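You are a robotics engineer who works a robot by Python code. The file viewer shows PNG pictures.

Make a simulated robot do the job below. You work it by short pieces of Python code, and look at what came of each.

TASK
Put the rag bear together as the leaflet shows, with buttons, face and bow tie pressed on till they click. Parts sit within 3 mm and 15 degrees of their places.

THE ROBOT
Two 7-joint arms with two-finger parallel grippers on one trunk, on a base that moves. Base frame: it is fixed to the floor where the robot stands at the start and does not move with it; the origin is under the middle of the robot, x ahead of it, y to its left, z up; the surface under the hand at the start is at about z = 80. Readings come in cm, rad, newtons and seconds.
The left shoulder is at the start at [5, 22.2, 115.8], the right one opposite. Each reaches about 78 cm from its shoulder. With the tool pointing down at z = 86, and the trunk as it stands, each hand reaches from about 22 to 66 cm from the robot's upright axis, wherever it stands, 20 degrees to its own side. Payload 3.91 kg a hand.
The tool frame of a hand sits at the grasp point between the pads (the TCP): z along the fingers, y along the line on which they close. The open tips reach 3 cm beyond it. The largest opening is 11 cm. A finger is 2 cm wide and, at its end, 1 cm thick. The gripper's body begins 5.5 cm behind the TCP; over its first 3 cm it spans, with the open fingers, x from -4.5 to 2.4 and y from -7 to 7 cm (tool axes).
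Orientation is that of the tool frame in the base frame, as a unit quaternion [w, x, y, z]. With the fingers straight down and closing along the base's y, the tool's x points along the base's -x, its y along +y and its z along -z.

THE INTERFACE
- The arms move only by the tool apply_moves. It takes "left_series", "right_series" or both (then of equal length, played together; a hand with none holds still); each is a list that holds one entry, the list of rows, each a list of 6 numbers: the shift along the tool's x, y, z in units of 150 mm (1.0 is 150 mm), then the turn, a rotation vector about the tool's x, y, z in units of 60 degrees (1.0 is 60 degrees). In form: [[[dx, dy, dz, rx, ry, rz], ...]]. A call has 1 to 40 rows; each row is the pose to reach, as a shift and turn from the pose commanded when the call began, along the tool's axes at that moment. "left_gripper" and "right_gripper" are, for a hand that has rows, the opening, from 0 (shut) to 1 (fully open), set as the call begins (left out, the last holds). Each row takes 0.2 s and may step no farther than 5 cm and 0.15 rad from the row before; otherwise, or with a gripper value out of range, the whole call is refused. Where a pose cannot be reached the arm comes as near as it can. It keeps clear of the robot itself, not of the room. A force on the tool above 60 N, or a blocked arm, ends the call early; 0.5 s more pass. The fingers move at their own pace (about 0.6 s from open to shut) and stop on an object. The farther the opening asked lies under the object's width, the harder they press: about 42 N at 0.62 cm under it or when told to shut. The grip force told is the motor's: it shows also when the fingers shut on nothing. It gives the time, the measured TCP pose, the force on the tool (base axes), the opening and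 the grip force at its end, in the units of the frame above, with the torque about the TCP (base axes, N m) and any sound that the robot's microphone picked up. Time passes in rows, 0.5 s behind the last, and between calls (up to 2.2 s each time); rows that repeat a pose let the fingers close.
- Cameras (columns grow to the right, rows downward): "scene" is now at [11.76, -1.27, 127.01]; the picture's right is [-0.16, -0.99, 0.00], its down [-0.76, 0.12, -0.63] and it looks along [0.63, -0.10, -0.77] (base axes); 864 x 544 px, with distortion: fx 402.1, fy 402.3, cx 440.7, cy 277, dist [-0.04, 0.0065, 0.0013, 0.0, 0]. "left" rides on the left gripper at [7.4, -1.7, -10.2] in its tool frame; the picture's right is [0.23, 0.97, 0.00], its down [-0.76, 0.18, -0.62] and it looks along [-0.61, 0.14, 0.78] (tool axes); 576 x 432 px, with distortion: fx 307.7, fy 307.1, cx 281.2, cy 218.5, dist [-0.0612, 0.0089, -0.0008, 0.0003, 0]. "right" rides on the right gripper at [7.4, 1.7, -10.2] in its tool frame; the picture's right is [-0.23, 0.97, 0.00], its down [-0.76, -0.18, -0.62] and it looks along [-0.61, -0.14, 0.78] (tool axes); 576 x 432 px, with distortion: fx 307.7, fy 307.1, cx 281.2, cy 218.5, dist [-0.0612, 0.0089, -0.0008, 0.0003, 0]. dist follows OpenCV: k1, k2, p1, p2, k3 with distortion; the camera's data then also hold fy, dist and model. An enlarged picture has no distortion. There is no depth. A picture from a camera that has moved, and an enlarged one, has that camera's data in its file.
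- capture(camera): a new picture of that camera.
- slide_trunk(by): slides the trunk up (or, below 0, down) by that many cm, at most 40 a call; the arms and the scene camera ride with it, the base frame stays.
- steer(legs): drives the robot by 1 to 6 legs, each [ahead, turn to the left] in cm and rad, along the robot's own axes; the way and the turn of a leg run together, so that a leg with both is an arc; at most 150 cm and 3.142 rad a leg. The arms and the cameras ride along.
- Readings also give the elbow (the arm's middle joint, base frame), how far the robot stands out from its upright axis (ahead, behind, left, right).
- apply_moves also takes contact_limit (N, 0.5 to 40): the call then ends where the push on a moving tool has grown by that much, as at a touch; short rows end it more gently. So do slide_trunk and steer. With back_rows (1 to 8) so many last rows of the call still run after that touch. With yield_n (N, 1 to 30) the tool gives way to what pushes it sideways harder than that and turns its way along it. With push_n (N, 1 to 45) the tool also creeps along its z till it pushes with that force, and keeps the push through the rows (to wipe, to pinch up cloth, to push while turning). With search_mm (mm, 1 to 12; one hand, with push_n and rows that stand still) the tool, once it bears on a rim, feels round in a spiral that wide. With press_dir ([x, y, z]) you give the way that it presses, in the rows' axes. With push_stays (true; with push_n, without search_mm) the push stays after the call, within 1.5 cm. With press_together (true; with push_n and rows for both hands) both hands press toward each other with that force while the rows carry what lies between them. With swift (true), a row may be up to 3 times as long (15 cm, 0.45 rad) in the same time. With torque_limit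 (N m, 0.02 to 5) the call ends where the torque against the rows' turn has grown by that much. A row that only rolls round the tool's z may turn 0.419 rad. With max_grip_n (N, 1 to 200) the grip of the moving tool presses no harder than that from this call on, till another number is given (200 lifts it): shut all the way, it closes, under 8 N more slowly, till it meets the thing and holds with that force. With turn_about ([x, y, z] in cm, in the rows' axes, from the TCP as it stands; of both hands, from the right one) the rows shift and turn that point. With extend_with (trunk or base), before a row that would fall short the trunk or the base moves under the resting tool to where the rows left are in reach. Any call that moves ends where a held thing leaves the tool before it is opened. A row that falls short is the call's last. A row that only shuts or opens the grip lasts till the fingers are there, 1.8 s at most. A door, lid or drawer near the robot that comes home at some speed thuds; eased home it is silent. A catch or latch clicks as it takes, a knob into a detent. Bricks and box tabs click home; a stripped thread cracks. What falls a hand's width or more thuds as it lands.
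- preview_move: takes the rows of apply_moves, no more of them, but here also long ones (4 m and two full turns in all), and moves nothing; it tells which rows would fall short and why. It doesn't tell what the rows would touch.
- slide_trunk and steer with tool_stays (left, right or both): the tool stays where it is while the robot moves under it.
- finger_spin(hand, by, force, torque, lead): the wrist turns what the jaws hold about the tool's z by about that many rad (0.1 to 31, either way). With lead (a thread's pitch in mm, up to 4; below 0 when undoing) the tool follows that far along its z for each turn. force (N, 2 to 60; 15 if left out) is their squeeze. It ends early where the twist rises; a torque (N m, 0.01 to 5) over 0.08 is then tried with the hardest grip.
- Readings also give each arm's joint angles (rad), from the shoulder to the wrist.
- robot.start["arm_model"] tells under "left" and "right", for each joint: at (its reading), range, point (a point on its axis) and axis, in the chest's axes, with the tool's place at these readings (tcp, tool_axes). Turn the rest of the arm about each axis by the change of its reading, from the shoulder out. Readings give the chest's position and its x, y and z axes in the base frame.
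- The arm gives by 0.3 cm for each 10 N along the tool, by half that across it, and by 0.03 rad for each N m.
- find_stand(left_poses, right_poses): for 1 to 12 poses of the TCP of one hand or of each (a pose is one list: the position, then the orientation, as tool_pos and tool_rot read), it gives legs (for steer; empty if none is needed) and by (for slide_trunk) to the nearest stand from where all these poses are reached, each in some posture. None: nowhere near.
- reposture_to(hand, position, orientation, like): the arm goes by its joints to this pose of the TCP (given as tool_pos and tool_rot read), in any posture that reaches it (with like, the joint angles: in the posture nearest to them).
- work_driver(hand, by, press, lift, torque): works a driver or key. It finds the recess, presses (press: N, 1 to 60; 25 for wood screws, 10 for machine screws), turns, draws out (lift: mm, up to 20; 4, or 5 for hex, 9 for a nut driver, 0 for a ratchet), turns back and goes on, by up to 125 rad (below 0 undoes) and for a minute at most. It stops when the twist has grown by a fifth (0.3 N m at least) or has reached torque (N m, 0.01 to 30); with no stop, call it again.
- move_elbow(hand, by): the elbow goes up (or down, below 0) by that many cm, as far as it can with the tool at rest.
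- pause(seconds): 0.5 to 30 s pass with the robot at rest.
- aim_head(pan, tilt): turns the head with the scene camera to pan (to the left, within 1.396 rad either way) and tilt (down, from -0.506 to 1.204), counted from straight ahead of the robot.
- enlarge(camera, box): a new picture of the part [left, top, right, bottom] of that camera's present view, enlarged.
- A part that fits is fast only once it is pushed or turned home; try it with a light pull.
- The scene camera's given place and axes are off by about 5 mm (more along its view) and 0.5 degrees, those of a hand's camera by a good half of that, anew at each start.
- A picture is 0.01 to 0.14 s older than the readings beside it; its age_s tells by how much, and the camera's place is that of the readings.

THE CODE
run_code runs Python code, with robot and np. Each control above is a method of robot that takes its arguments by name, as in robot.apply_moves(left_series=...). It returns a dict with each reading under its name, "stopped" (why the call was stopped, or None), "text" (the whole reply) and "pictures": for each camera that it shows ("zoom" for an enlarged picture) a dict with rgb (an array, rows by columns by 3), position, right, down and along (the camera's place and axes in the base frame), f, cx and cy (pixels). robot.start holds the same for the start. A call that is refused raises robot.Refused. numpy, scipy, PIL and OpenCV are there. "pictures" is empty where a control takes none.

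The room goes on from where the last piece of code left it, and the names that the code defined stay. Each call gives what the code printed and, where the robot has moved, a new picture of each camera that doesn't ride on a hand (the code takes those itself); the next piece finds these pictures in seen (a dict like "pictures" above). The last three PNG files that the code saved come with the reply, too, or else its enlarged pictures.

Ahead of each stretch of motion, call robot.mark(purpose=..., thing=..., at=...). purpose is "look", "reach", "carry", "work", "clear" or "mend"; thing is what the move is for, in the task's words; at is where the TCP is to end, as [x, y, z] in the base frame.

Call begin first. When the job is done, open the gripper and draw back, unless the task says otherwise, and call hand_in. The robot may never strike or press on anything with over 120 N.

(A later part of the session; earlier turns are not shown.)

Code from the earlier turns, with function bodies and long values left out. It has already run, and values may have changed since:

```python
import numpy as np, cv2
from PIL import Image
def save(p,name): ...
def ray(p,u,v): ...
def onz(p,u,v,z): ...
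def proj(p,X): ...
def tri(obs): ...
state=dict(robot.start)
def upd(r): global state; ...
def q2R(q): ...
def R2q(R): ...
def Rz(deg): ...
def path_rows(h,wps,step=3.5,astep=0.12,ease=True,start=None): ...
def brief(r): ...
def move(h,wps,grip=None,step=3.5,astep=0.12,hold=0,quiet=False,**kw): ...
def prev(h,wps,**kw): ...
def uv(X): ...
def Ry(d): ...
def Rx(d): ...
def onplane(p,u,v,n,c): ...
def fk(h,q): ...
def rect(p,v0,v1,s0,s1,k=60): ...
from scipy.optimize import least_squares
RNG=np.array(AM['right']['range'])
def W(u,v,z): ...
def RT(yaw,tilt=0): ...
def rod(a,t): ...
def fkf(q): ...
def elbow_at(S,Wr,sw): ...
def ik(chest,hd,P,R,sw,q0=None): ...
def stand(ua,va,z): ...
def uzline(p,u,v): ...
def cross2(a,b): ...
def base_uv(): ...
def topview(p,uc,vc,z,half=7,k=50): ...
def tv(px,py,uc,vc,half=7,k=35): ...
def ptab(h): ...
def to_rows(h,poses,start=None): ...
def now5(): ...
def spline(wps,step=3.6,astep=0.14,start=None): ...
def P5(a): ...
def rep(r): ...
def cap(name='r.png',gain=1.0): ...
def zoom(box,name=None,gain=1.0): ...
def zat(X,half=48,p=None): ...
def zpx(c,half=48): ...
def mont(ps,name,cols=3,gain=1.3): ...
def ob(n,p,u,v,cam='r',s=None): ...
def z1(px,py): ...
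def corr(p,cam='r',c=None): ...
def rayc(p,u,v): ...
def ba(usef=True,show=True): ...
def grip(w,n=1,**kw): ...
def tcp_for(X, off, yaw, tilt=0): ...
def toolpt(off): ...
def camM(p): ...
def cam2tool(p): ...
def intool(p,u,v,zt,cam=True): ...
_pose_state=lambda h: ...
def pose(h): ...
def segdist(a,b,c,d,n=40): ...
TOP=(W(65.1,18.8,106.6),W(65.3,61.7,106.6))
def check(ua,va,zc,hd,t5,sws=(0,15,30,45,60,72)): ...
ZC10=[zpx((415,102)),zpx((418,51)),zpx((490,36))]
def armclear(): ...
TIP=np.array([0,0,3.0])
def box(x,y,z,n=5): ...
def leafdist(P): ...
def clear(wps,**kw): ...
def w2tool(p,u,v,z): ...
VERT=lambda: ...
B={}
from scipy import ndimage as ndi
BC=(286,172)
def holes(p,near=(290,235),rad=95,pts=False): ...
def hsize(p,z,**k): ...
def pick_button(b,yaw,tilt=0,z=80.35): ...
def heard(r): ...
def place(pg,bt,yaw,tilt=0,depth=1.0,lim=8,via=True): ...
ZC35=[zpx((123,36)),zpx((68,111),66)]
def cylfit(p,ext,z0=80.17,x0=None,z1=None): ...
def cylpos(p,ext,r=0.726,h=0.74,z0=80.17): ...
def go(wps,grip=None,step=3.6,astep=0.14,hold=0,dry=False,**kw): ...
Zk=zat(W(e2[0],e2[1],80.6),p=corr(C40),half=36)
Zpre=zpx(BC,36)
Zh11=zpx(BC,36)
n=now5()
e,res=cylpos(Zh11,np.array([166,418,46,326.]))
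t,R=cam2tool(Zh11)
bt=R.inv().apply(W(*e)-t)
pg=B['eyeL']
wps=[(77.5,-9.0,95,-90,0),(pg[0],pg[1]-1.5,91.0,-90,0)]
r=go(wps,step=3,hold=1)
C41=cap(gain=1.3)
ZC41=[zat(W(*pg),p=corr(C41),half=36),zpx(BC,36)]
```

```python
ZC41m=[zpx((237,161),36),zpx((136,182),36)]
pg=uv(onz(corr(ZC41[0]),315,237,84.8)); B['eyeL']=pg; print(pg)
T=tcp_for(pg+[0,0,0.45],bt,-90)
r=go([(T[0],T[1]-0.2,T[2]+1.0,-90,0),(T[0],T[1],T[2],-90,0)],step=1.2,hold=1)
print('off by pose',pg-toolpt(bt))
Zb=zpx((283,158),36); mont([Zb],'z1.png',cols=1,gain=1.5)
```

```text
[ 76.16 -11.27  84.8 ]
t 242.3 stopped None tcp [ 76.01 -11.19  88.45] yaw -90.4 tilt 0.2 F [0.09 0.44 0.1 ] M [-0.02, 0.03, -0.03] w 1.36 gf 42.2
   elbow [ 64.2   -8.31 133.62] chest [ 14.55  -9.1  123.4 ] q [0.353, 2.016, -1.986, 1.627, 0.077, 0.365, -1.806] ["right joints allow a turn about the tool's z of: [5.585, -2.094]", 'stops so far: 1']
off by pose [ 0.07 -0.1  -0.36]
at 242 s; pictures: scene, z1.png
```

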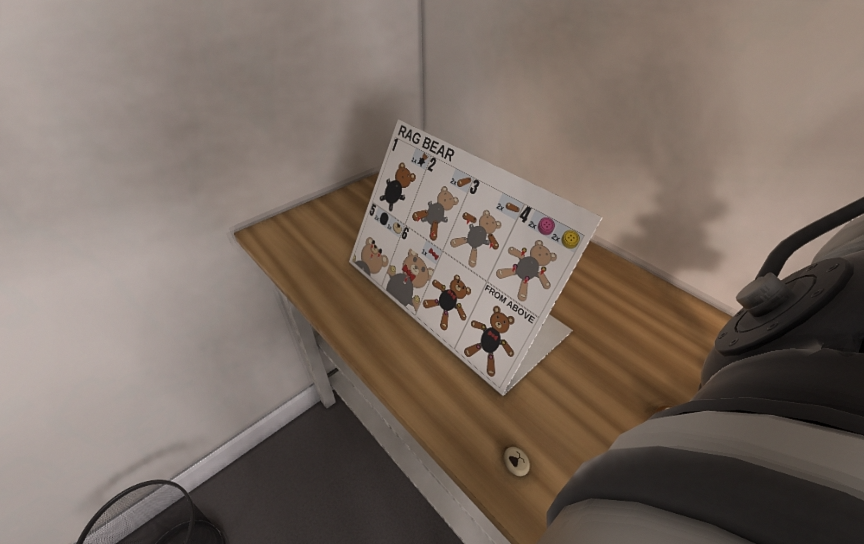

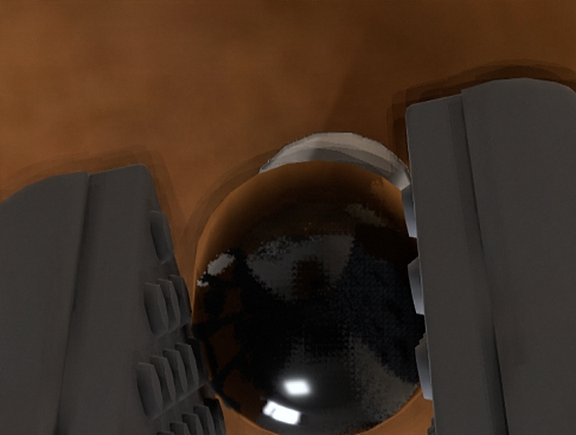

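```python
def collar(p,pix,zc,rA=0.542):
    Q=np.array([uv(onz(corr(p),u,v,zc)) for u,v in pix])[:,:2]
    s=least_squares(lambda c:np.linalg.norm(Q-c,axis=1)-rA,toolpt(bt)[:2]); return s.x,s.fun
c,res=collar(Zb,[(259,172),(277,151),(303,136),(334,131),(366,137),(391,151),(409,168)],84.33); d=c-toolpt(bt)[:2]; print(c,res,d,uv(onz(corr(ZC41[0]),316,211,84.33)))
n=now5()
r=go([(n[0]+0.8*d[0],n[1]+0.8*d[1],n[2]-0.1,n[3],0)],step=0.5)
robot.mark(purpose='work',thing='second eye',at=list(W(pg[0],pg[1],87.7)))
r=upd(robot.apply_moves(right_series=[[[0,0,0,0,0,0]]*2],push_n=10,search_mm=3)); rep(r)
print('bottom',toolpt(bt),pg-toolpt(bt),heard(r))
Zb=zpx(BC,60); mont([Zb]+ZC41m,'z1.png',cols=3,gain=1.5)
save(robot.enlarge(camera='scene',box=[480,436,555,486])['pictures']['zoom'],'z2.png')
```

```text
[ 76.2  -11.22] [ 0.    0.    0.   -0.   -0.   -0.    0.01] [ 0.12 -0.06] [ 76.16 -11.26  84.33]
t 243.0 stopped None tcp [ 76.13 -11.18  88.35] yaw -89.8 tilt 0.3 F [ 0.46  0.23 -0.3 ] M [0.02, 0.01, -0.04] w 1.36 gf 43.1
   elbow [ 64.36  -8.4  133.53] chest [ 14.57  -9.11 123.4 ] q [0.351, 2.012, -1.986, 1.625, 0.072, 0.356, -1.81] ["right joints allow a turn about the tool's z of: [5.585, -2.094]", 'stops so far: 1']
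t 245.0 stopped stopped in row 2 (right hand): it sank and bears again, or is held from two sides; the commanded pose is now the measured one tcp [ 76.06 -11.22  87.6 ] yaw -89.9 tilt 0.4 F [-0.95  3.16  2.4 ] M [0.02, -0.04, -0.01] w 1.36 gf 41.6
   elbow [ 64.73  -8.75 133.23] chest [ 14.5   -8.95 123.42] q [0.393, 1.997, -2.021, 1.606, 0.086, 0.361, -1.829] ["right joints allow a turn about the tool's z of: [5.585, -2.094]", 'the right tool went since the first touch: [0.03, 0.01, 0.03]', 'heard: snap', 'stops so far: 1', 'stopped in row 2 (right hand): it sank and bears again, or is held from two sides; the commanded pose is now the measured one']
bottom [ 76.14 -11.18  84.32] [ 0.01 -0.09  0.48] ['heard: snap']
at 245 s; pictures: scene, z1.png, z2.png
```

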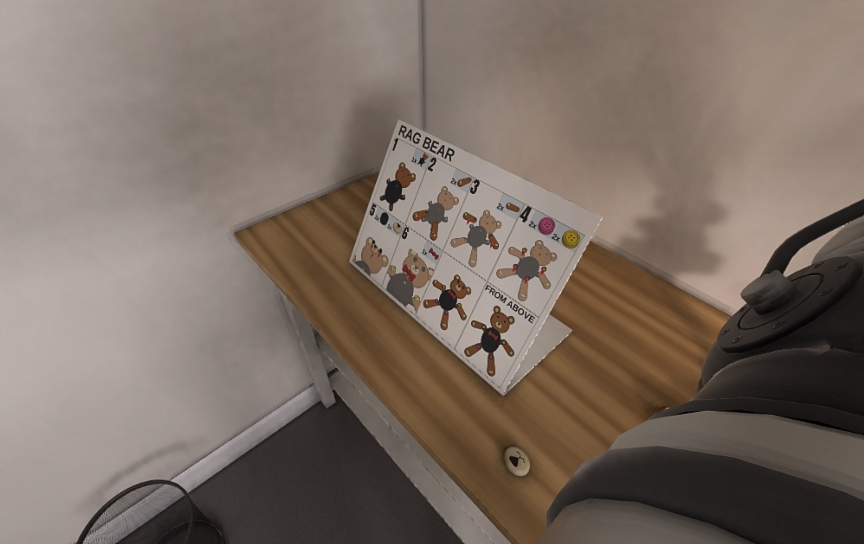

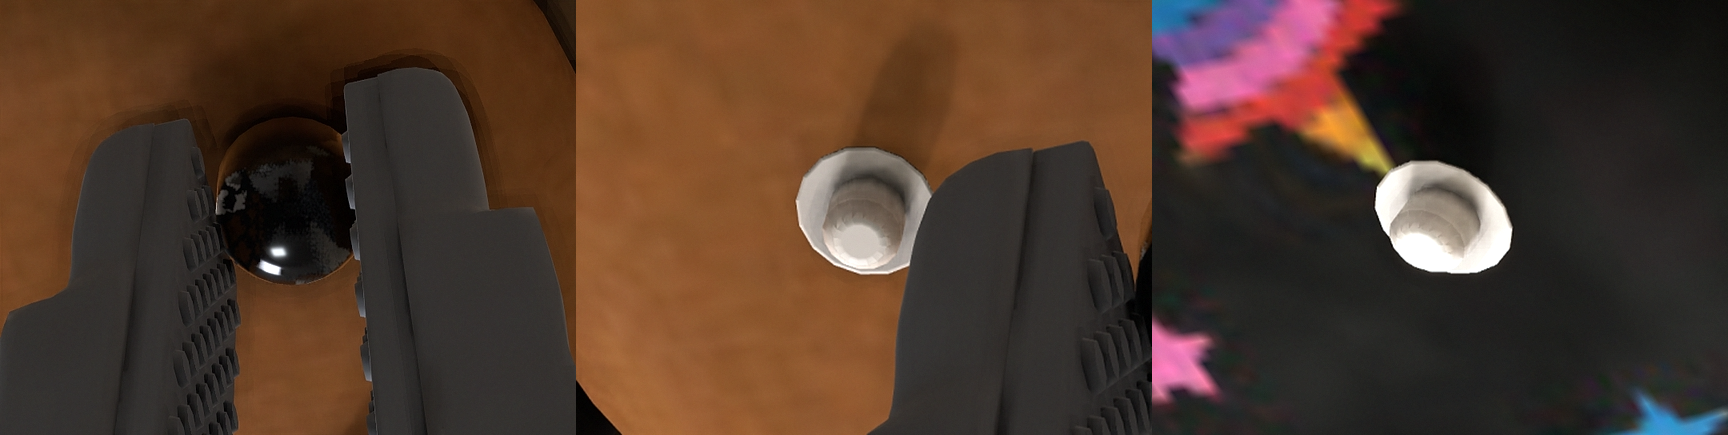

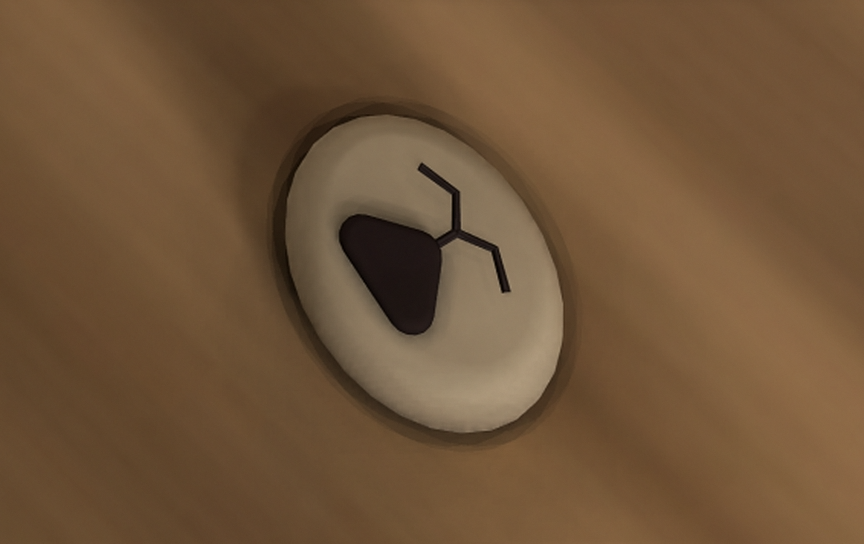

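```python
Zm=robot.enlarge(camera='scene',box=[480,436,555,486])['pictures']['zoom']; Zmc=corr(Zm,'s')
mL=uv(onz(Zmc,421,166,81.3)); mR=uv(onz(Zmc,506,290,81.3)); mc=uv(onz(Zmc,425,272,80.75)); nz=uv(onz(Zmc,395,268,81.5))
lat=(mR-mL)[:2]; up=np.array([lat[1],-lat[0]]); up=up if up@(nz[:2]-(mL+mR)[:2]/2)>0 else -up; al=np.degrees(np.arctan2(up[1],up[0])); print(mc,nz,al)
B['muzS']=uv(onz(corr(ZC41m[0]),859-576,243,84.78)); B['tieS']=uv(onz(corr(ZC41m[1]),1421-1152,247,84.9)); print(B)
robot.mark(purpose='clear',thing='second eye',at=list(W(76,-11,91.5)))
r=grip(2.7); n=now5(); ym=al-180
wps=[(n[0],n[1],91,-90,0),(68,-3,93,-75,0),(57,6,92,-50,0),(49,10.5,89.5,-30,0),(mc[0],mc[1],87.5,ym,0)]
clear(wps); go(wps+[(mc[0],mc[1],83.4,ym,0)],dry=True)
```

```text
[43.78 10.62 80.75] [43.22 10.78 81.5 ] 166.1545360855288
{'shL': array([67.  , -6.18, 82.87]), 'shR': array([ 66.56, -20.26,  82.87]), 'hipL': array([55.56, -8.57, 82.87]), 'tieS': array([ 66.14, -13.48,  84.9 ]), 'muzS': array([ 72.94, -13.54,  84.78]), 'eyeL': array([ 76.16, -11.27,  84.8 ]), 'eyeR': array([ 75.96, -15.74,  84.72]), 'hipR': array([ 55.31, -17.64,  82.87])}
t 245.6 stopped None tcp [ 76.15 -11.2   87.49] yaw -89.8 tilt 0.4 F [-0.82 -0.01 -0.4 ] M [-0.01, -0.01, -0.02] w 2.78 gf 0.2
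   elbow [ 64.8   -8.74 132.99] chest [ 14.56  -8.98 123.43] q [0.391, 1.995, -2.019, 1.609, 0.084, 0.353, -1.827] ["right joints allow a turn about the tool's z of: [5.585, -2.094]", 'stops so far: 1']
clearance leaflet 4.7 wall 14.1
16 every row is in reach
at 246 s; pictures: scene, 514_zoom.png
```

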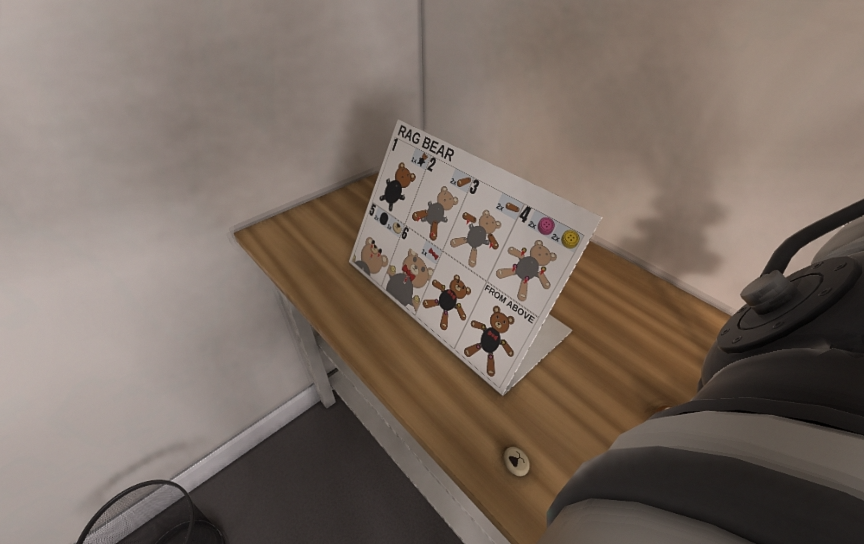

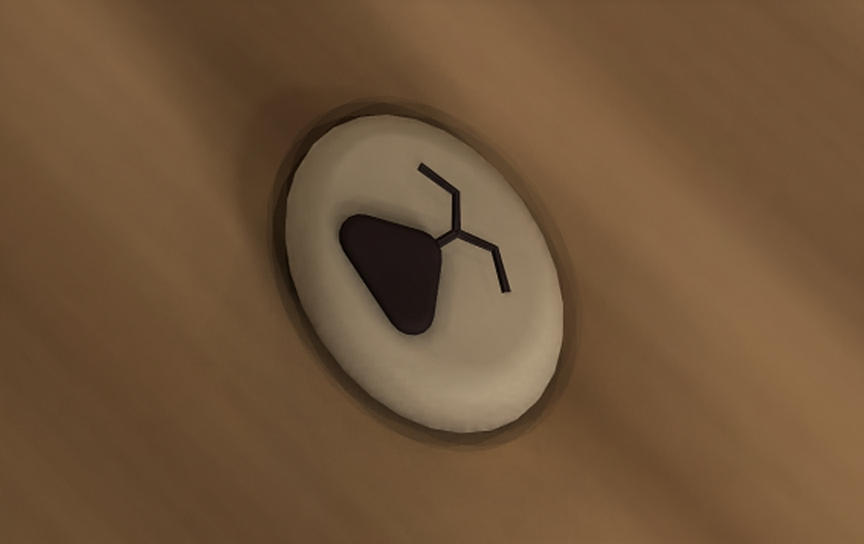

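```python
robot.mark(purpose='reach',thing='muzzle',at=list(W(mc[0],mc[1],83.4)))
r=go(wps,step=3.3,hold=1); armclear(); C42=cap(gain=1.3)
Zk=zat(W(*mc),p=corr(C42),half=60); mont([Zk],'z1.png',cols=1)
```

```text
t 249.3 stopped None tcp [43.82 10.65 87.28] yaw -13.8 tilt 0.1 F [-0.29 -0.08  0.2 ] M [-0.01, -0.05, -0.01] w 2.78 gf 0.1
   elbow [ 53.63  18.68 131.83] chest [ 14.51  -8.97 123.45] q [-1.127, 2.536, -0.113, 2.452, 0.286, -0.534, -2.175] ["right joints allow a turn about the tool's z of: [6.109, -0.873]", 'stops so far: 1']
   clear to leaflet top: fore 20.6 upper 27.9 hand 22.9
at 249 s; pictures: scene, r.png, z1.png
```

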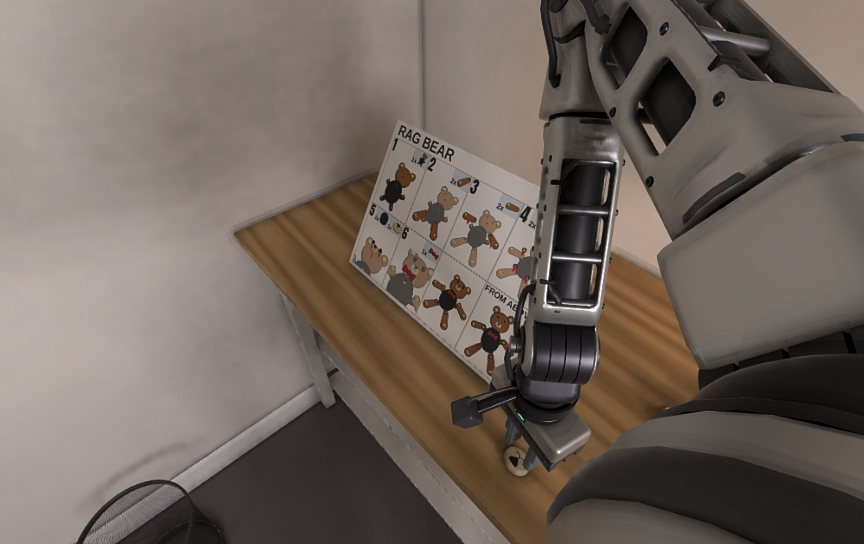

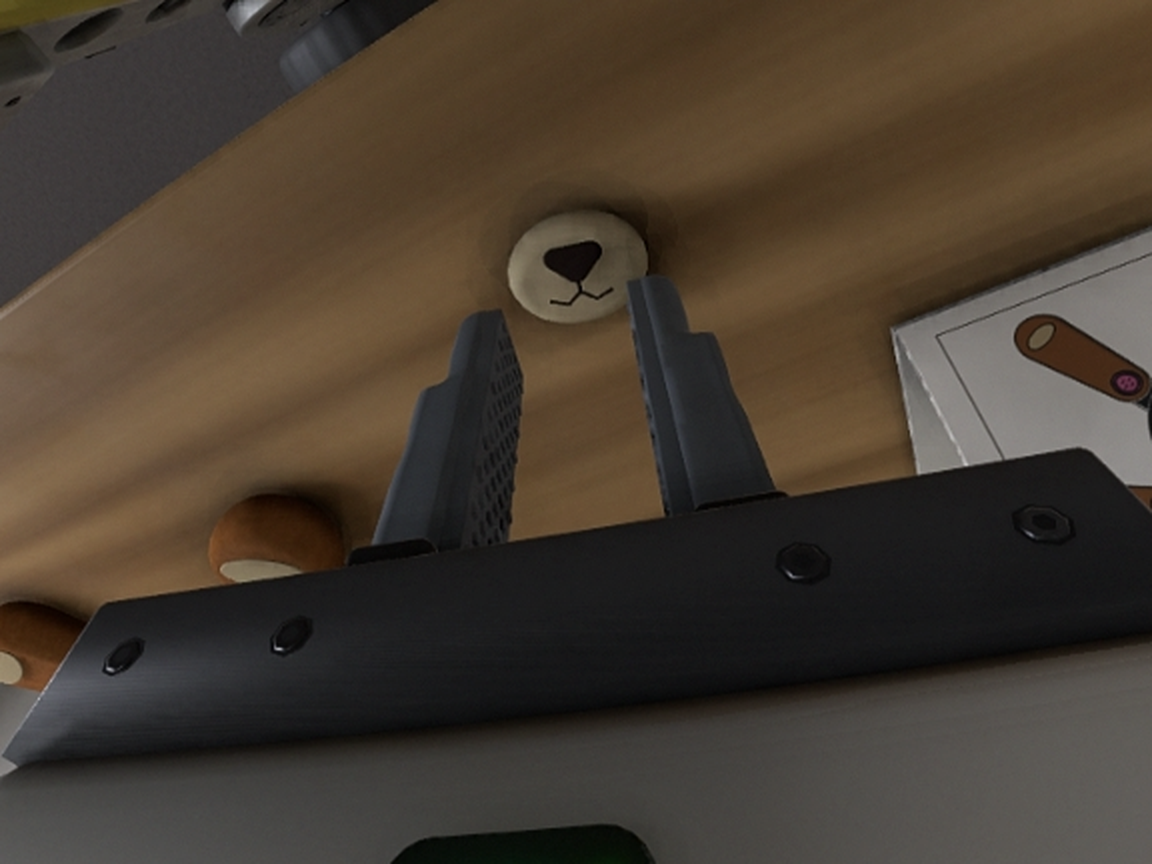

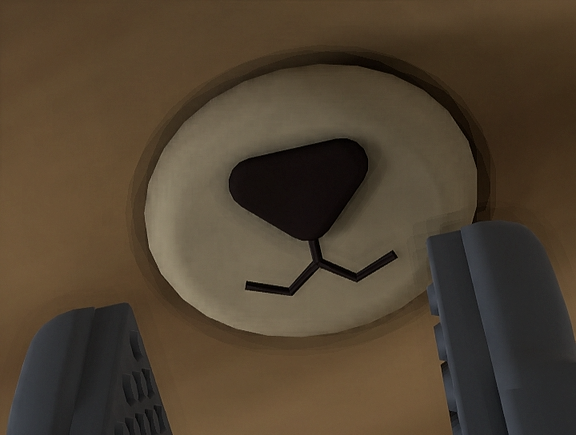

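```python
def ell(p,pix,z):
    Q=np.array([uv(onz(corr(p),u,v,z))[:2] for u,v in pix]); (cx,cy),(a,b),ang=cv2.fitEllipse((Q*100).astype('float32')); return np.array([cx,cy])/100,a/100,b/100,ang
for a,b in [((457,234),(318,262)),((421,166),(396,254)),((506,290),(246,286))]:
    X,e_=tri([(Zmc,*a),(corr(Zk),*b)]); print(uv(X),e_)
c,a,b,ang=ell(Zk,[(145,215),(160,152),(205,102),(262,73),(325,65),(400,77),(450,112),(475,165),(476,210),(420,292),(370,322),(295,337),(220,323),(165,280)],80.72); print(c,a,b,ang)
lat=uv(onz(corr(Zk),396,254,81.25))-uv(onz(corr(Zk),246,286,81.25)); ym=np.degrees(np.arctan2(lat[1],lat[0]))-90; print(ym,'junction',uv(onz(corr(Zk),318,262,81.28)))
r=go([(c[0],c[1],85.2,ym,0),(c[0],c[1],83.42,ym,0)],step=0.6,grip=5.6/11,contact_limit=4)
Zpre=zpx(BC,60)
if not r['stopped']: r=grip(0,max_grip_n=35)
Zh12=zpx(BC,60); mont([Zpre,Zh12],'z1.png',cols=2,gain=1.6)
```

```text
[44.55 10.69 80.53] [0.002, 0.002]
[44.93 11.58 80.44] [0.004, 0.004]
[44.37  9.79 80.71] [0.011, 0.011]
[43.8  10.92] 3.3497235107421877 4.004542846679687 169.1998748779297
-13.525742681213927 junction [44.22 10.83 81.28]
Traceback (most recent call last):
  File "code103", line 8, in <module>
    r=go([(c[0],c[1],85.2,ym,0),(c[0],c[1],83.42,ym,0)],step=0.6,grip=5.6/11,contact_limit=4)
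  File "code95", line 6, in go
    if 'every row is in reach' not in t: raise RuntimeError(t)
                                         ^^^^^^^^^^^^^^^^^^^^^
RuntimeError: right hand would fall short: row 4, 5, 6, 7, 8 (row 4: joint 1 at its end (1 is at the shoulder); short by 0.6 cm and 0.0 rad; another posture of the arm reaches the last pose; with extend_with the robot looks for a place from which the rows are in reach)
at 249 s; pictures: scene
```

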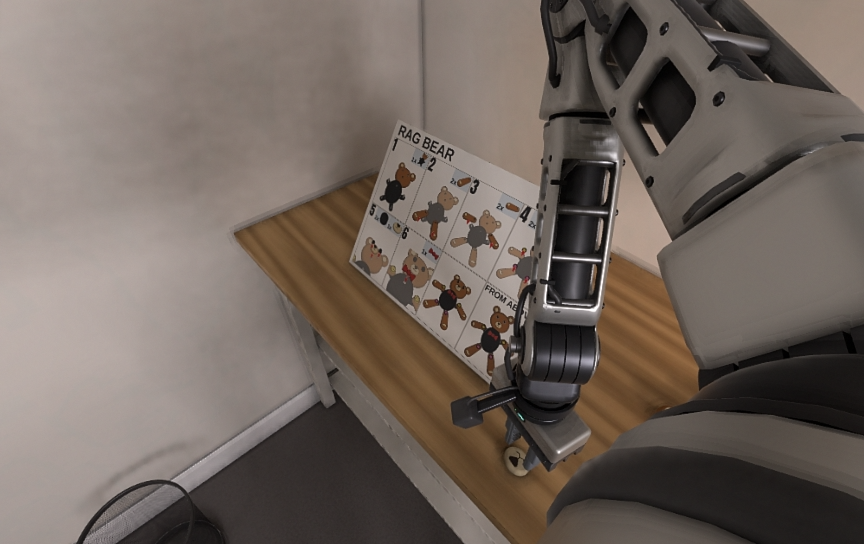

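```python
ch=np.array(state['chest position']); hdg=np.degrees(np.arctan2(state['chest axes'][0][1],state['chest axes'][0][0]))
for z in (87.28,83.42):
    q0=np.array(state['right_joint angles'])
    for sw in (10,20,30,40,50,60):
        o=ik(ch,hdg,*P5((c[0],c[1],z,ym,0)),sw,q0=q0); q0=o[0]; P=Rz(hdg).apply(fkf(q0)[2])+ch
        print(z,sw,q0,round(o[1],2),uv(P[3]),round(segdist(P[3],P[5],*TOP),1))
for st in (1.0,2.0,4.0): go([(c[0],c[1],83.42,ym,0)],step=st,dry=True)
```

```text
87.28 10 [-1.13  2.56 -0.12  2.45  0.24 -0.52 -2.12] 0.0 [ 53.06  19.47 132.26] 20.7
87.28 20 [-1.11  2.4  -0.07  2.45  0.45 -0.58 -2.42] 0.0 [ 56.75  16.72 131.42] 19.6
87.28 30 [-1.1   2.24 -0.01  2.45  0.6  -0.66 -2.67] 0.0 [ 59.96  13.6  130.06] 18.7
87.28 40 [-1.11  2.08  0.06  2.45  0.7  -0.76 -2.88] 0.0 [ 62.57  10.2  128.21] 18.0
87.28 50 [-1.15  1.94  0.15  2.45  0.73 -0.86 -3.  ] 0.03 [ 64.35   7.02 126.12] 17.7
87.28 60 [-1.15  1.85  0.15  2.47  0.66 -0.9  -3.  ] 0.69 [ 65.16   4.91 125.14] 18.1
83.42 10 [-1.15  2.46 -0.11  2.35  0.33 -0.4  -2.31] 4.01 [ 55.62  17.94 130.95] 18.1
83.42 20 [-1.15  2.33 -0.08  2.34  0.45 -0.46 -2.51] 3.08 [ 58.27  15.69 129.93] 17.2
83.42 30 [-1.15  2.2  -0.04  2.34  0.54 -0.52 -2.7 ] 2.6 [ 60.7   13.03 128.74] 16.5
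83.42 40 [-1.15  2.07  0.    2.35  0.62 -0.58 -2.87] 2.5 [ 62.81  10.02 127.39] 16.1
83.42 50 [-1.15  1.94  0.04  2.35  0.64 -0.65 -3.  ] 2.76 [ 64.39   6.93 126.02] 16.2
83.42 60 [-1.15  1.85  0.04  2.37  0.57 -0.69 -3.  ] 3.75 [ 65.23   4.7  125.02] 16.8
5 right hand would fall short: row 3, 4, 5 (row 3: joint 1 at its end (1 is at the shoulder); short by 1.1 cm and 0.0 rad; another posture of the arm reaches the last pose; with extend_with the robot looks for a place from which the rows are in reach)
2 right hand would fall short: row 1, 2 (row 1: joint 1 at its end (1 is at the shoulder); short by 0.8 cm and 0.0 rad; another posture of the arm reaches the last pose; with extend_with the robot looks for a place from which the rows are in reach)
1 right hand would fall short: row 1 (row 1: joint 1 at its end (1 is at the shoulder); short by 2.7 cm and 0.0 rad; another posture of the arm reaches the last pose; with extend_with the robot looks for a place from which the rows are in reach)
at 249 s; pictures: scene
```

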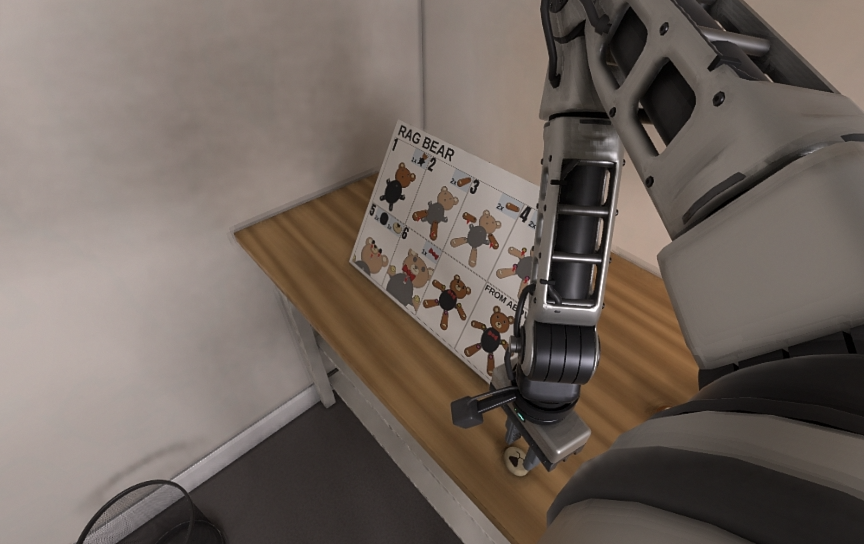

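```python
def ikfree(chest,t5,q0):
    Rb=Rz(hdg).inv(); P,R=P5(t5); p=Rb.apply(P-chest); Rm=(Rb*R).as_matrix()
    def f(q):
        t,Rr,pts=fkf(q); return np.r_[t-p,10*(Rr-Rm).ravel(),0.02*(q-q0)]
    s=least_squares(f,np.clip(q0,RNG[:,0]+.021,RNG[:,1]-.021),bounds=(RNG[:,0]+.02,RNG[:,1]-.02)); return s.x,np.linalg.norm(s.fun[:12])
qn=np.array(state['right_joint angles'])
for dz in (0,-2,-3,-4):
    for tl in (0,-10):
        out=[]
        for z in (80.45,82.5,84.3):
            T=tcp_for([c[0],c[1],z],TIP,ym,tl); q,e_=ikfree(ch+[0,0,dz],(*T,ym,tl),qn); out.append((z,round(e_,2),round(q[0],2),round(q[1],2),round(q[3],2),round(q[6],2)))
        print(dz,tl,[tuple(float(x) for x in o) for o in out])
```

```text
0 0 [(80.45, 2.19, -1.13, 2.02, 2.35, -2.94), (82.5, 0.83, -1.13, 2.17, 2.4, -2.75), (84.3, 0.0, -1.12, 2.54, 2.45, -2.18)]
0 -10 [(80.45, 0.64, -1.13, 1.93, 2.3, -2.98), (82.5, 0.0, -1.12, 2.28, 2.36, -2.25), (84.3, 0.0, -1.02, 2.31, 2.41, -2.25)]
-2 0 [(80.45, 0.86, -1.13, 2.17, 2.4, -2.76), (82.5, 0.0, -1.11, 2.54, 2.45, -2.18), (84.3, 0.09, -1.02, 2.55, 2.49, -2.23)]
-2 -10 [(80.45, 0.0, -1.12, 2.28, 2.36, -2.25), (82.5, 0.0, -1.0, 2.31, 2.41, -2.25), (84.3, 0.0, -0.91, 2.34, 2.46, -2.25)]
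-3 0 [(80.45, 0.2, -1.13, 2.24, 2.42, -2.67), (82.5, 0.0, -1.07, 2.55, 2.48, -2.19), (84.3, 0.55, -0.97, 2.55, 2.49, -2.32)]
-3 -10 [(80.45, 0.0, -1.06, 2.3, 2.38, -2.25), (82.5, 0.0, -0.95, 2.33, 2.44, -2.25), (84.3, 0.0, -0.85, 2.37, 2.48, -2.25)]
-4 0 [(80.45, 0.0, -1.12, 2.54, 2.45, -2.18), (82.5, 0.19, -1.01, 2.55, 2.49, -2.24), (84.3, 0.98, -0.91, 2.55, 2.49, -2.44)]
-4 -10 [(80.45, 0.0, -1.01, 2.31, 2.41, -2.25), (82.5, 0.0, -0.9, 2.35, 2.46, -2.25), (84.3, 0.19, -0.81, 2.41, 2.49, -2.19)]
at 249 s; pictures: none, as the robot has not moved
```

```python
for tl in (-12,-15,-18):
    T1=tcp_for([c[0],c[1],83.2],TIP,ym,tl); T=tcp_for([c[0],c[1],80.5],TIP,ym,tl); print(tl,ikfree(ch,(*T,ym,tl),qn))
    w=[(*T1,ym,tl),(*T,ym,tl)]; clear(w); go(w,step=0.6,dry=True)
```

```text
-12 (array([-1.13,  1.93, -0.05,  2.29,  0.56, -0.44, -2.98]), np.float64(0.3335741933618405))
clearance leaflet 5.8 wall 42.6
8 every row is in reach
-15 (array([-1.13,  1.94, -0.08,  2.27,  0.51, -0.36, -2.93]), np.float64(0.0006559063451706105))
clearance leaflet 5.4 wall 41.5
8 every row is in reach
-18 (array([-1.13,  2.03, -0.15,  2.24,  0.14, -0.24, -2.53]), np.float64(0.00015399196540356538))
clearance leaflet 5.2 wall 40.3
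9 every row is in reach
at 249 s; pictures: scene
```

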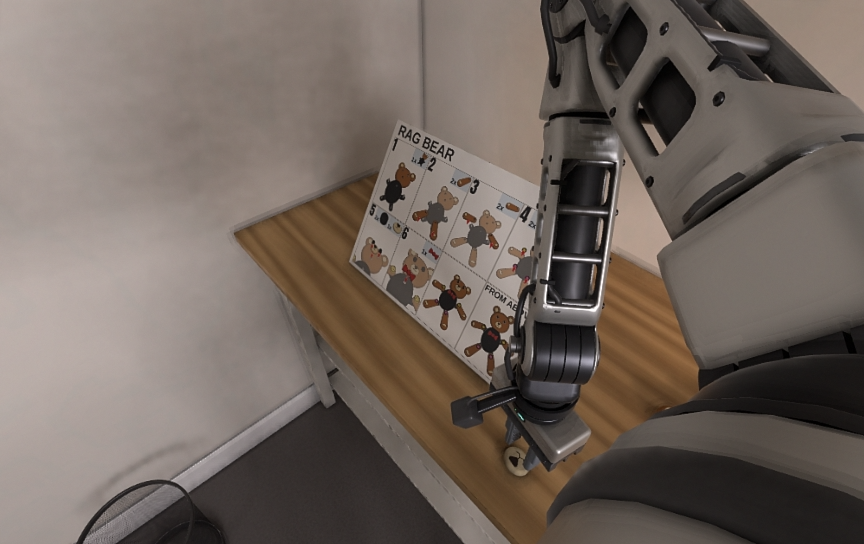

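```python
tl=-15; T1=tcp_for([c[0],c[1],83.0],TIP,ym,tl); T=tcp_for([c[0],c[1],80.52],TIP,ym,tl)
r=go([(*T1,ym,tl)],grip=5.5/11,astep=0.09)
Zk2=zat(W(c[0],c[1],80.9),p=corr(cap(None)),half=60)
r=go([(*T,ym,tl)],step=0.6,contact_limit=4); armclear()
Zpre=zpx(BC,60)
if not r['stopped']: r=grip(0,max_grip_n=35)
Zh12=zpx(BC,60); mont([Zk2,Zpre,Zh12],'z1.png',cols=3,gain=1.6)
```

```text
t 250.3 stopped None tcp [44.7  10.83 86.04] yaw -13.8 tilt 15.0 F [ 0.6   0.47 -0.1 ] M [0.02, 0.0, 0.01] w 5.44 gf 0.0
   elbow [ 61.49  11.07 130.33] chest [ 14.46  -8.88 123.65] q [-1.014, 2.171, -0.253, 2.335, 0.063, -0.276, -2.344] ["right joints allow a turn about the tool's z of: [6.283, -1.745]", 'stops so far: 1']
t 252.1 stopped None tcp [44.52 10.95 83.43] yaw -13.2 tilt 14.7 F [-0.49  0.28 -0.2 ] M [0.01, 0.01, 0.02] w 5.44 gf 0.2
   elbow [ 62.48  10.45 127.28] chest [ 14.57  -8.97 123.35] q [-1.154, 2.093, -0.126, 2.276, 0.154, -0.321, -2.496] ["right joints allow a turn about the tool's z of: [6.283, -0.524]", 'stops so far: 1']
   clear to leaflet top: fore 14.8 upper 22.6 hand 19.0
t 253.2 stopped None tcp [44.55 10.85 83.48] yaw -13.1 tilt 15.0 F [ 0.03 -0.1   0.3 ] M [-0.02, 0.01, -0.03] w 3.86 gf 32.8
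   elbow [ 62.59  10.58 127.45] chest [ 14.57  -8.97 123.34] q [-1.152, 2.098, -0.129, 2.271, 0.157, -0.304, -2.492] ["right joints allow a turn about the tool's z of: [6.283, -0.524]", 'stops so far: 1']
at 253 s; pictures: scene, z1.png
```

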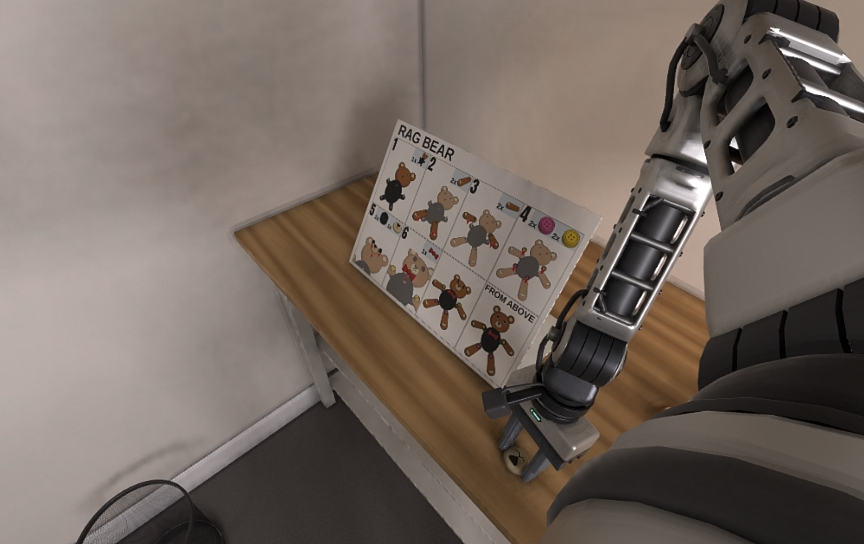

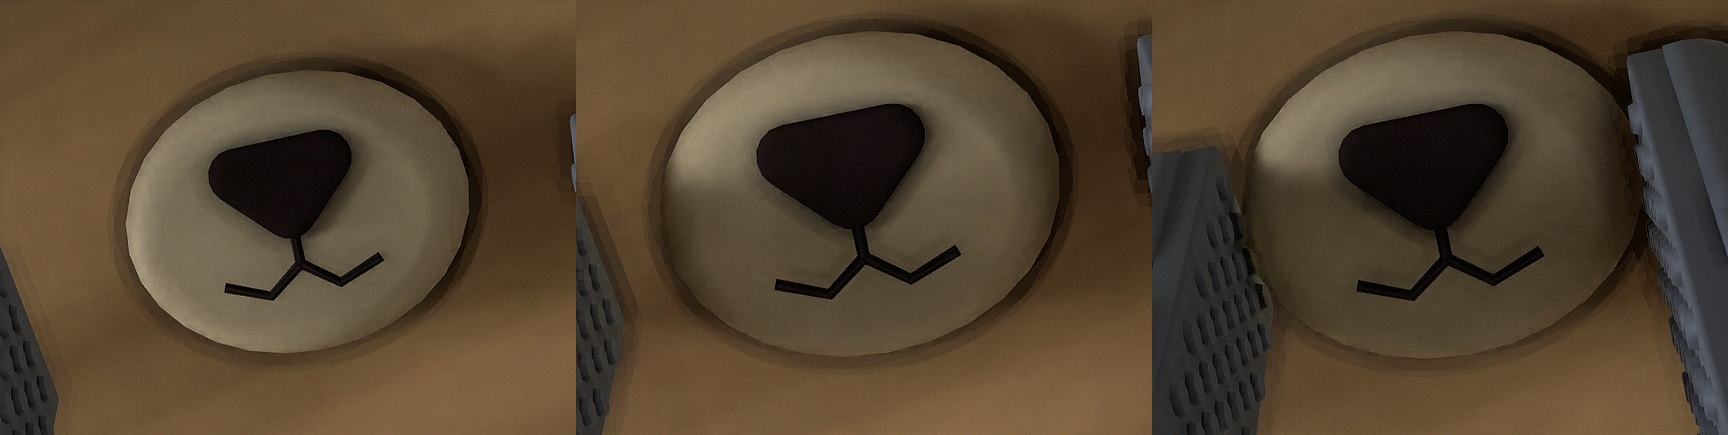

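```python
pix=[(u+6,v+2) for u,v in [(87,210),(97,150),(140,88),(205,45),(288,31),(360,40),(425,72),(468,120),(483,185),(470,245),(430,298),(365,338),(285,357),(210,348),(145,317),(102,265)]]
cm,a,b,ang=ell(Zh12,pix,80.72); t,R=cam2tool(Zh12); bt=R.inv().apply(W(cm[0],cm[1],80.17)-t); print(cm,a,b,bt)
lat=uv(onz(corr(Zh12),1542-1152,251,81.25))-uv(onz(corr(Zh12),1358-1152,286,81.25)); rel=np.degrees(np.arctan2(lat[1],lat[0]))-90-ptab('right')[1]; print('muzzle yaw in hand',rel)
yT=-181.6-rel; pg=B['muzS']; T=tcp_for(pg+[-2.5,0.3,3.2],bt,yT,-15); print(T)
robot.mark(purpose='carry',thing='muzzle',at=list(W(72.1,-13.5,87.7)))
n=now5()
wps=[(n[0]+0.4,n[1]-0.1,87,n[3],-15),(52,6,90,-45,-15),(62,-2,92.5,-110,-15),(68,-10,92.5,-165,-15),(*T,yT,-15)]
clear(wps); go(wps,dry=True); go(wps+[(*tcp_for(pg+[0,0,-0.5],bt,yT,-15),yT,-15)],dry=True)
```

```text
[43.82 11.09] 3.2724264526367186 3.94651611328125 [-0.12  0.07  3.39]
muzzle yaw in hand -0.19664565662632505
[ 69.68 -13.15  91.29]
clearance leaflet 6.1 wall 18.1
24 every row is in reach
25 every row is in reach
at 253 s; pictures: scene
```

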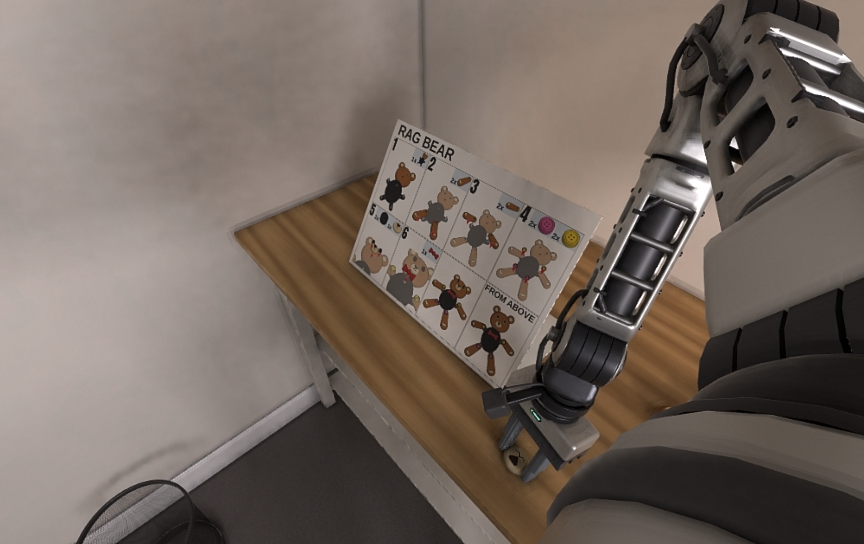

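```python
r=go(wps,hold=1); C43=cap(gain=1.3)
ZC43=[zat(W(*pg),p=corr(C43),half=36),zpx(BC,60)]; mont(ZC43,'z1.png',cols=2)
```

```text
t 258.7 stopped None tcp [ 69.39 -13.53  91.26] yaw -181.6 tilt 15.1 F [0.48 0.54 0.  ] M [-0.01, -0.04, 0.02] w 3.86 gf 32.8
   elbow [ 58.35 -18.97 137.13] chest [ 14.52  -8.92 123.46] q [0.78, 2.382, -2.21, 2.101, 0.654, -0.257, -1.124] ["right joints allow a turn about the tool's z of: [4.712, -4.014]", 'stops so far: 1']
at 259 s; pictures: scene, r.png, z1.png
```

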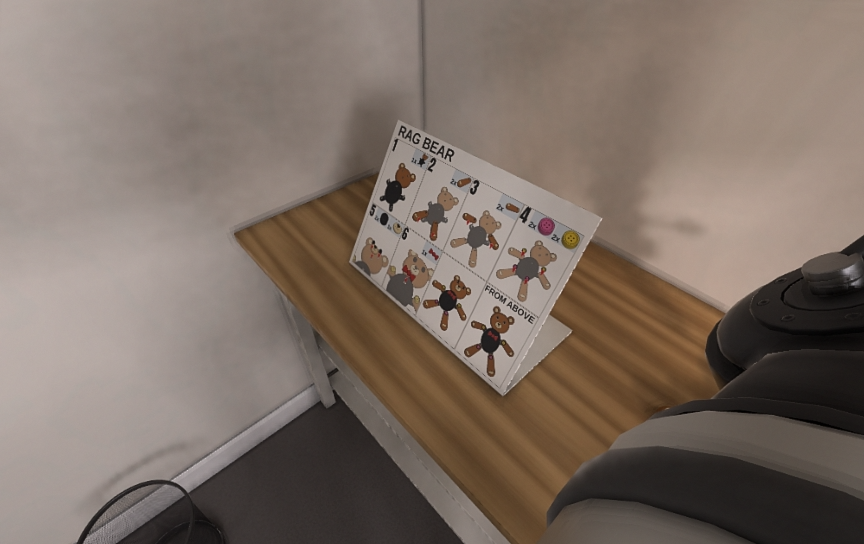

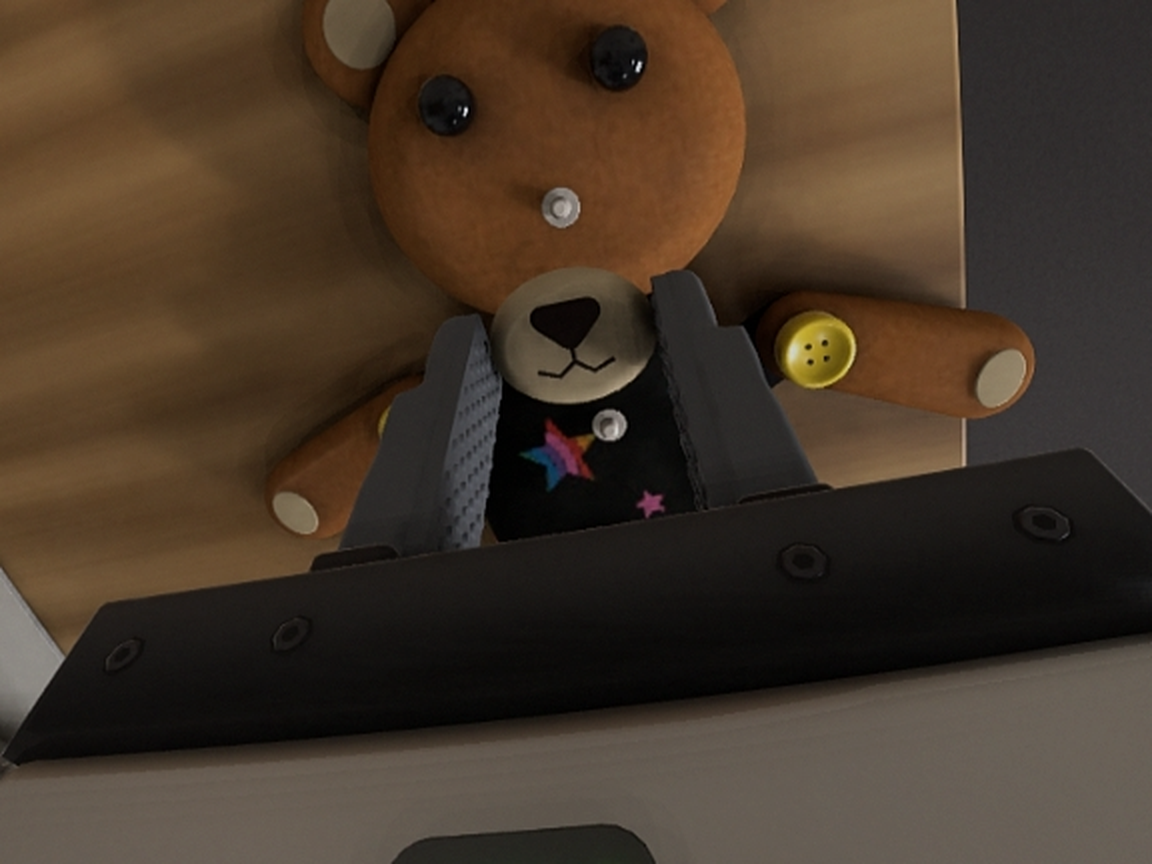

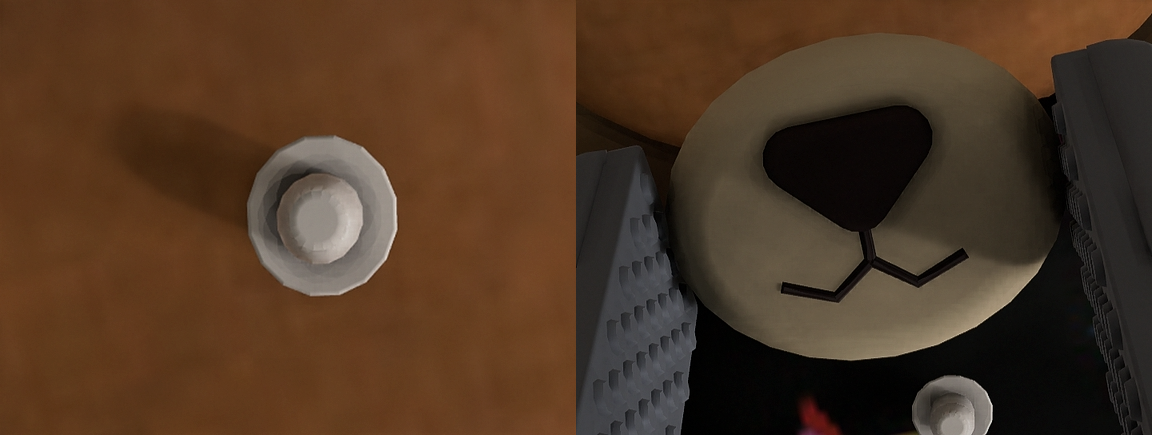

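```python
pg=uv(onz(corr(ZC43[0]),315,220,84.8)); B['muzS']=pg; print(pg)
def eyes(zc=84.95):
    p=corr(cap(None)); out=[]; ims=[]
    for k in ('eyeL','eyeR'):
        Z=zat(W(B[k][0],B[k][1],zc),p=p,half=36); ims.append(Z); im=Z['rgb'].astype(float)
        m=ndi.binary_fill_holes(ndi.binary_closing((im[...,0]-im[...,2]<0.28*im[...,0]+4),iterations=3)); m=ndi.binary_opening(m,iterations=6)
        lab,_=ndi.label(m); l=lab[217,288]; cy,cx=ndi.center_of_mass(lab==l); out.append(uv(onz(corr(Z),cx,cy,zc)))
    return np.array(out),ims
E1,im1=eyes(); print(E1)
T=tcp_for(pg+[0,0,0.45],bt,yT,-15)
r=go([(T[0]-0.5,T[1],T[2]+1.0,yT,-15),(*T,yT,-15)],step=1.2,hold=1)
print('off by pose',pg-toolpt(bt)); E2,im2=eyes(); print(E2-E1); mont(im1+im2,'z1.png',cols=2,gain=1.5)
```

```text
[ 72.9  -13.71  84.8 ]
[[ 76.14 -11.46  84.95]
 [ 76.1  -16.1   84.95]]
t 260.1 stopped None tcp [ 72.15 -13.57  88.49] yaw -181.6 tilt 15.0 F [-0.75  0.11 -0.3 ] M [-0.01, 0.01, -0.06] w 3.86 gf 33.3
   elbow [ 60.49 -18.09 134.59] chest [ 14.56  -8.86 123.26] q [0.827, 2.271, -2.258, 1.957, 0.682, -0.206, -1.121] ["right joints allow a turn about the tool's z of: [4.887, -4.014]", 'stops so far: 1']
off by pose [-0.01 -0.07 -0.38]
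[[0.06 0.12 0.  ]
 [0.02 0.08 0.  ]]
at 260 s; pictures: scene, z1.png
```

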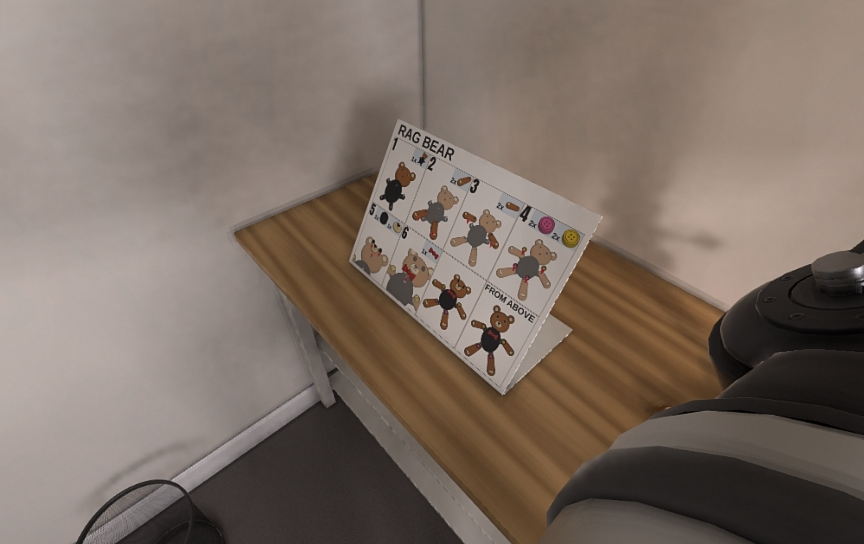

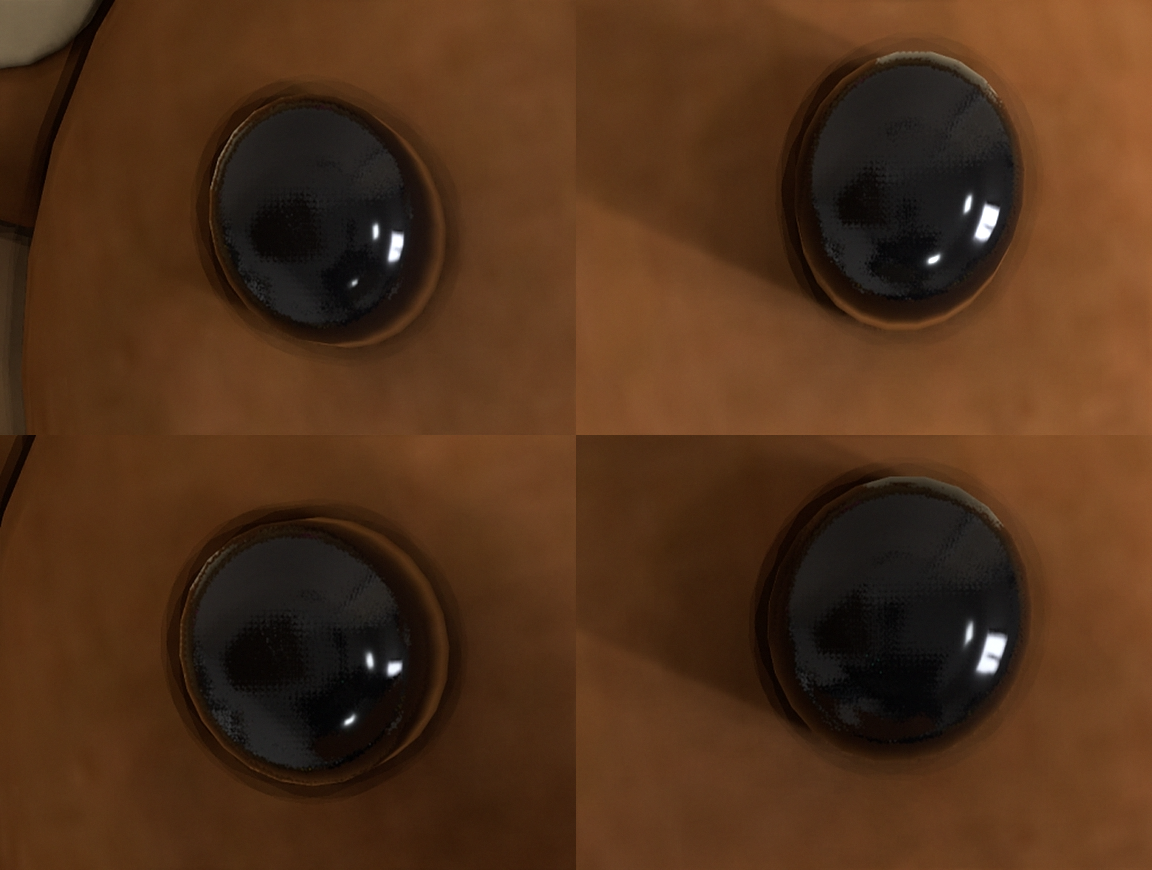

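```python
robot.mark(purpose='work',thing='muzzle',at=list(W(T[0],T[1],87.6)))
r=upd(robot.apply_moves(right_series=[[[0,0,0,0,0,0]]*2],push_n=10,search_mm=3,press_dir=VERT())); rep(r)
print('bottom',toolpt(bt),pg-toolpt(bt),heard(r))
C44=cap(gain=1.3)
tw=[uv(onz(corr(ZC35[1]),u-576,v,80.75)) for u,v in [(665,110),(1062,330),(880,238)]]; print(tw,np.degrees(np.arctan2(*(tw[1]-tw[0])[1::-1])))
Image.fromarray(np.clip(np.hstack([topview(corr(ZC35[1]),78,32.7,80.75,4,80),topview(corr(ZC10[0]),78,32.7,80.75,4,80)])*2.0,0,255).astype('uint8')).save('z1.png')
```

```text
t 262.3 stopped stopped in row 2 (right hand): it sank and bears again, or is held from two sides; the commanded pose is now the measured one tcp [ 72.   -13.36  87.53] yaw -181.5 tilt 15.1 F [-0.74  1.98  4.4 ] M [0.01, 0.03, 0.03] w 3.86 gf 33.0
   elbow [ 61.05 -17.96 133.85] chest [ 14.51  -8.84 123.25] q [0.86, 2.25, -2.283, 1.941, 0.668, -0.229, -1.11] ["right joints allow a turn about the tool's z of: [4.887, -4.014]", 'the right tool went since the first touch: [-0.05, 0.02, 0.01]', 'heard: snap', 'stops so far: 1', 'stopped in row 2 (right hand): it sank and bears again, or is held from two sides; the commanded pose is now the measured one']
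bottom [ 72.76 -13.48  84.23] [ 0.13 -0.24  0.57] ['heard: snap']
[array([75.1 , 32.94, 80.75]), array([80.67, 32.94, 80.75]), array([77.94, 32.78, 80.75])] 0.06789847781203022
at 262 s; pictures: scene, r.png, z1.png
```

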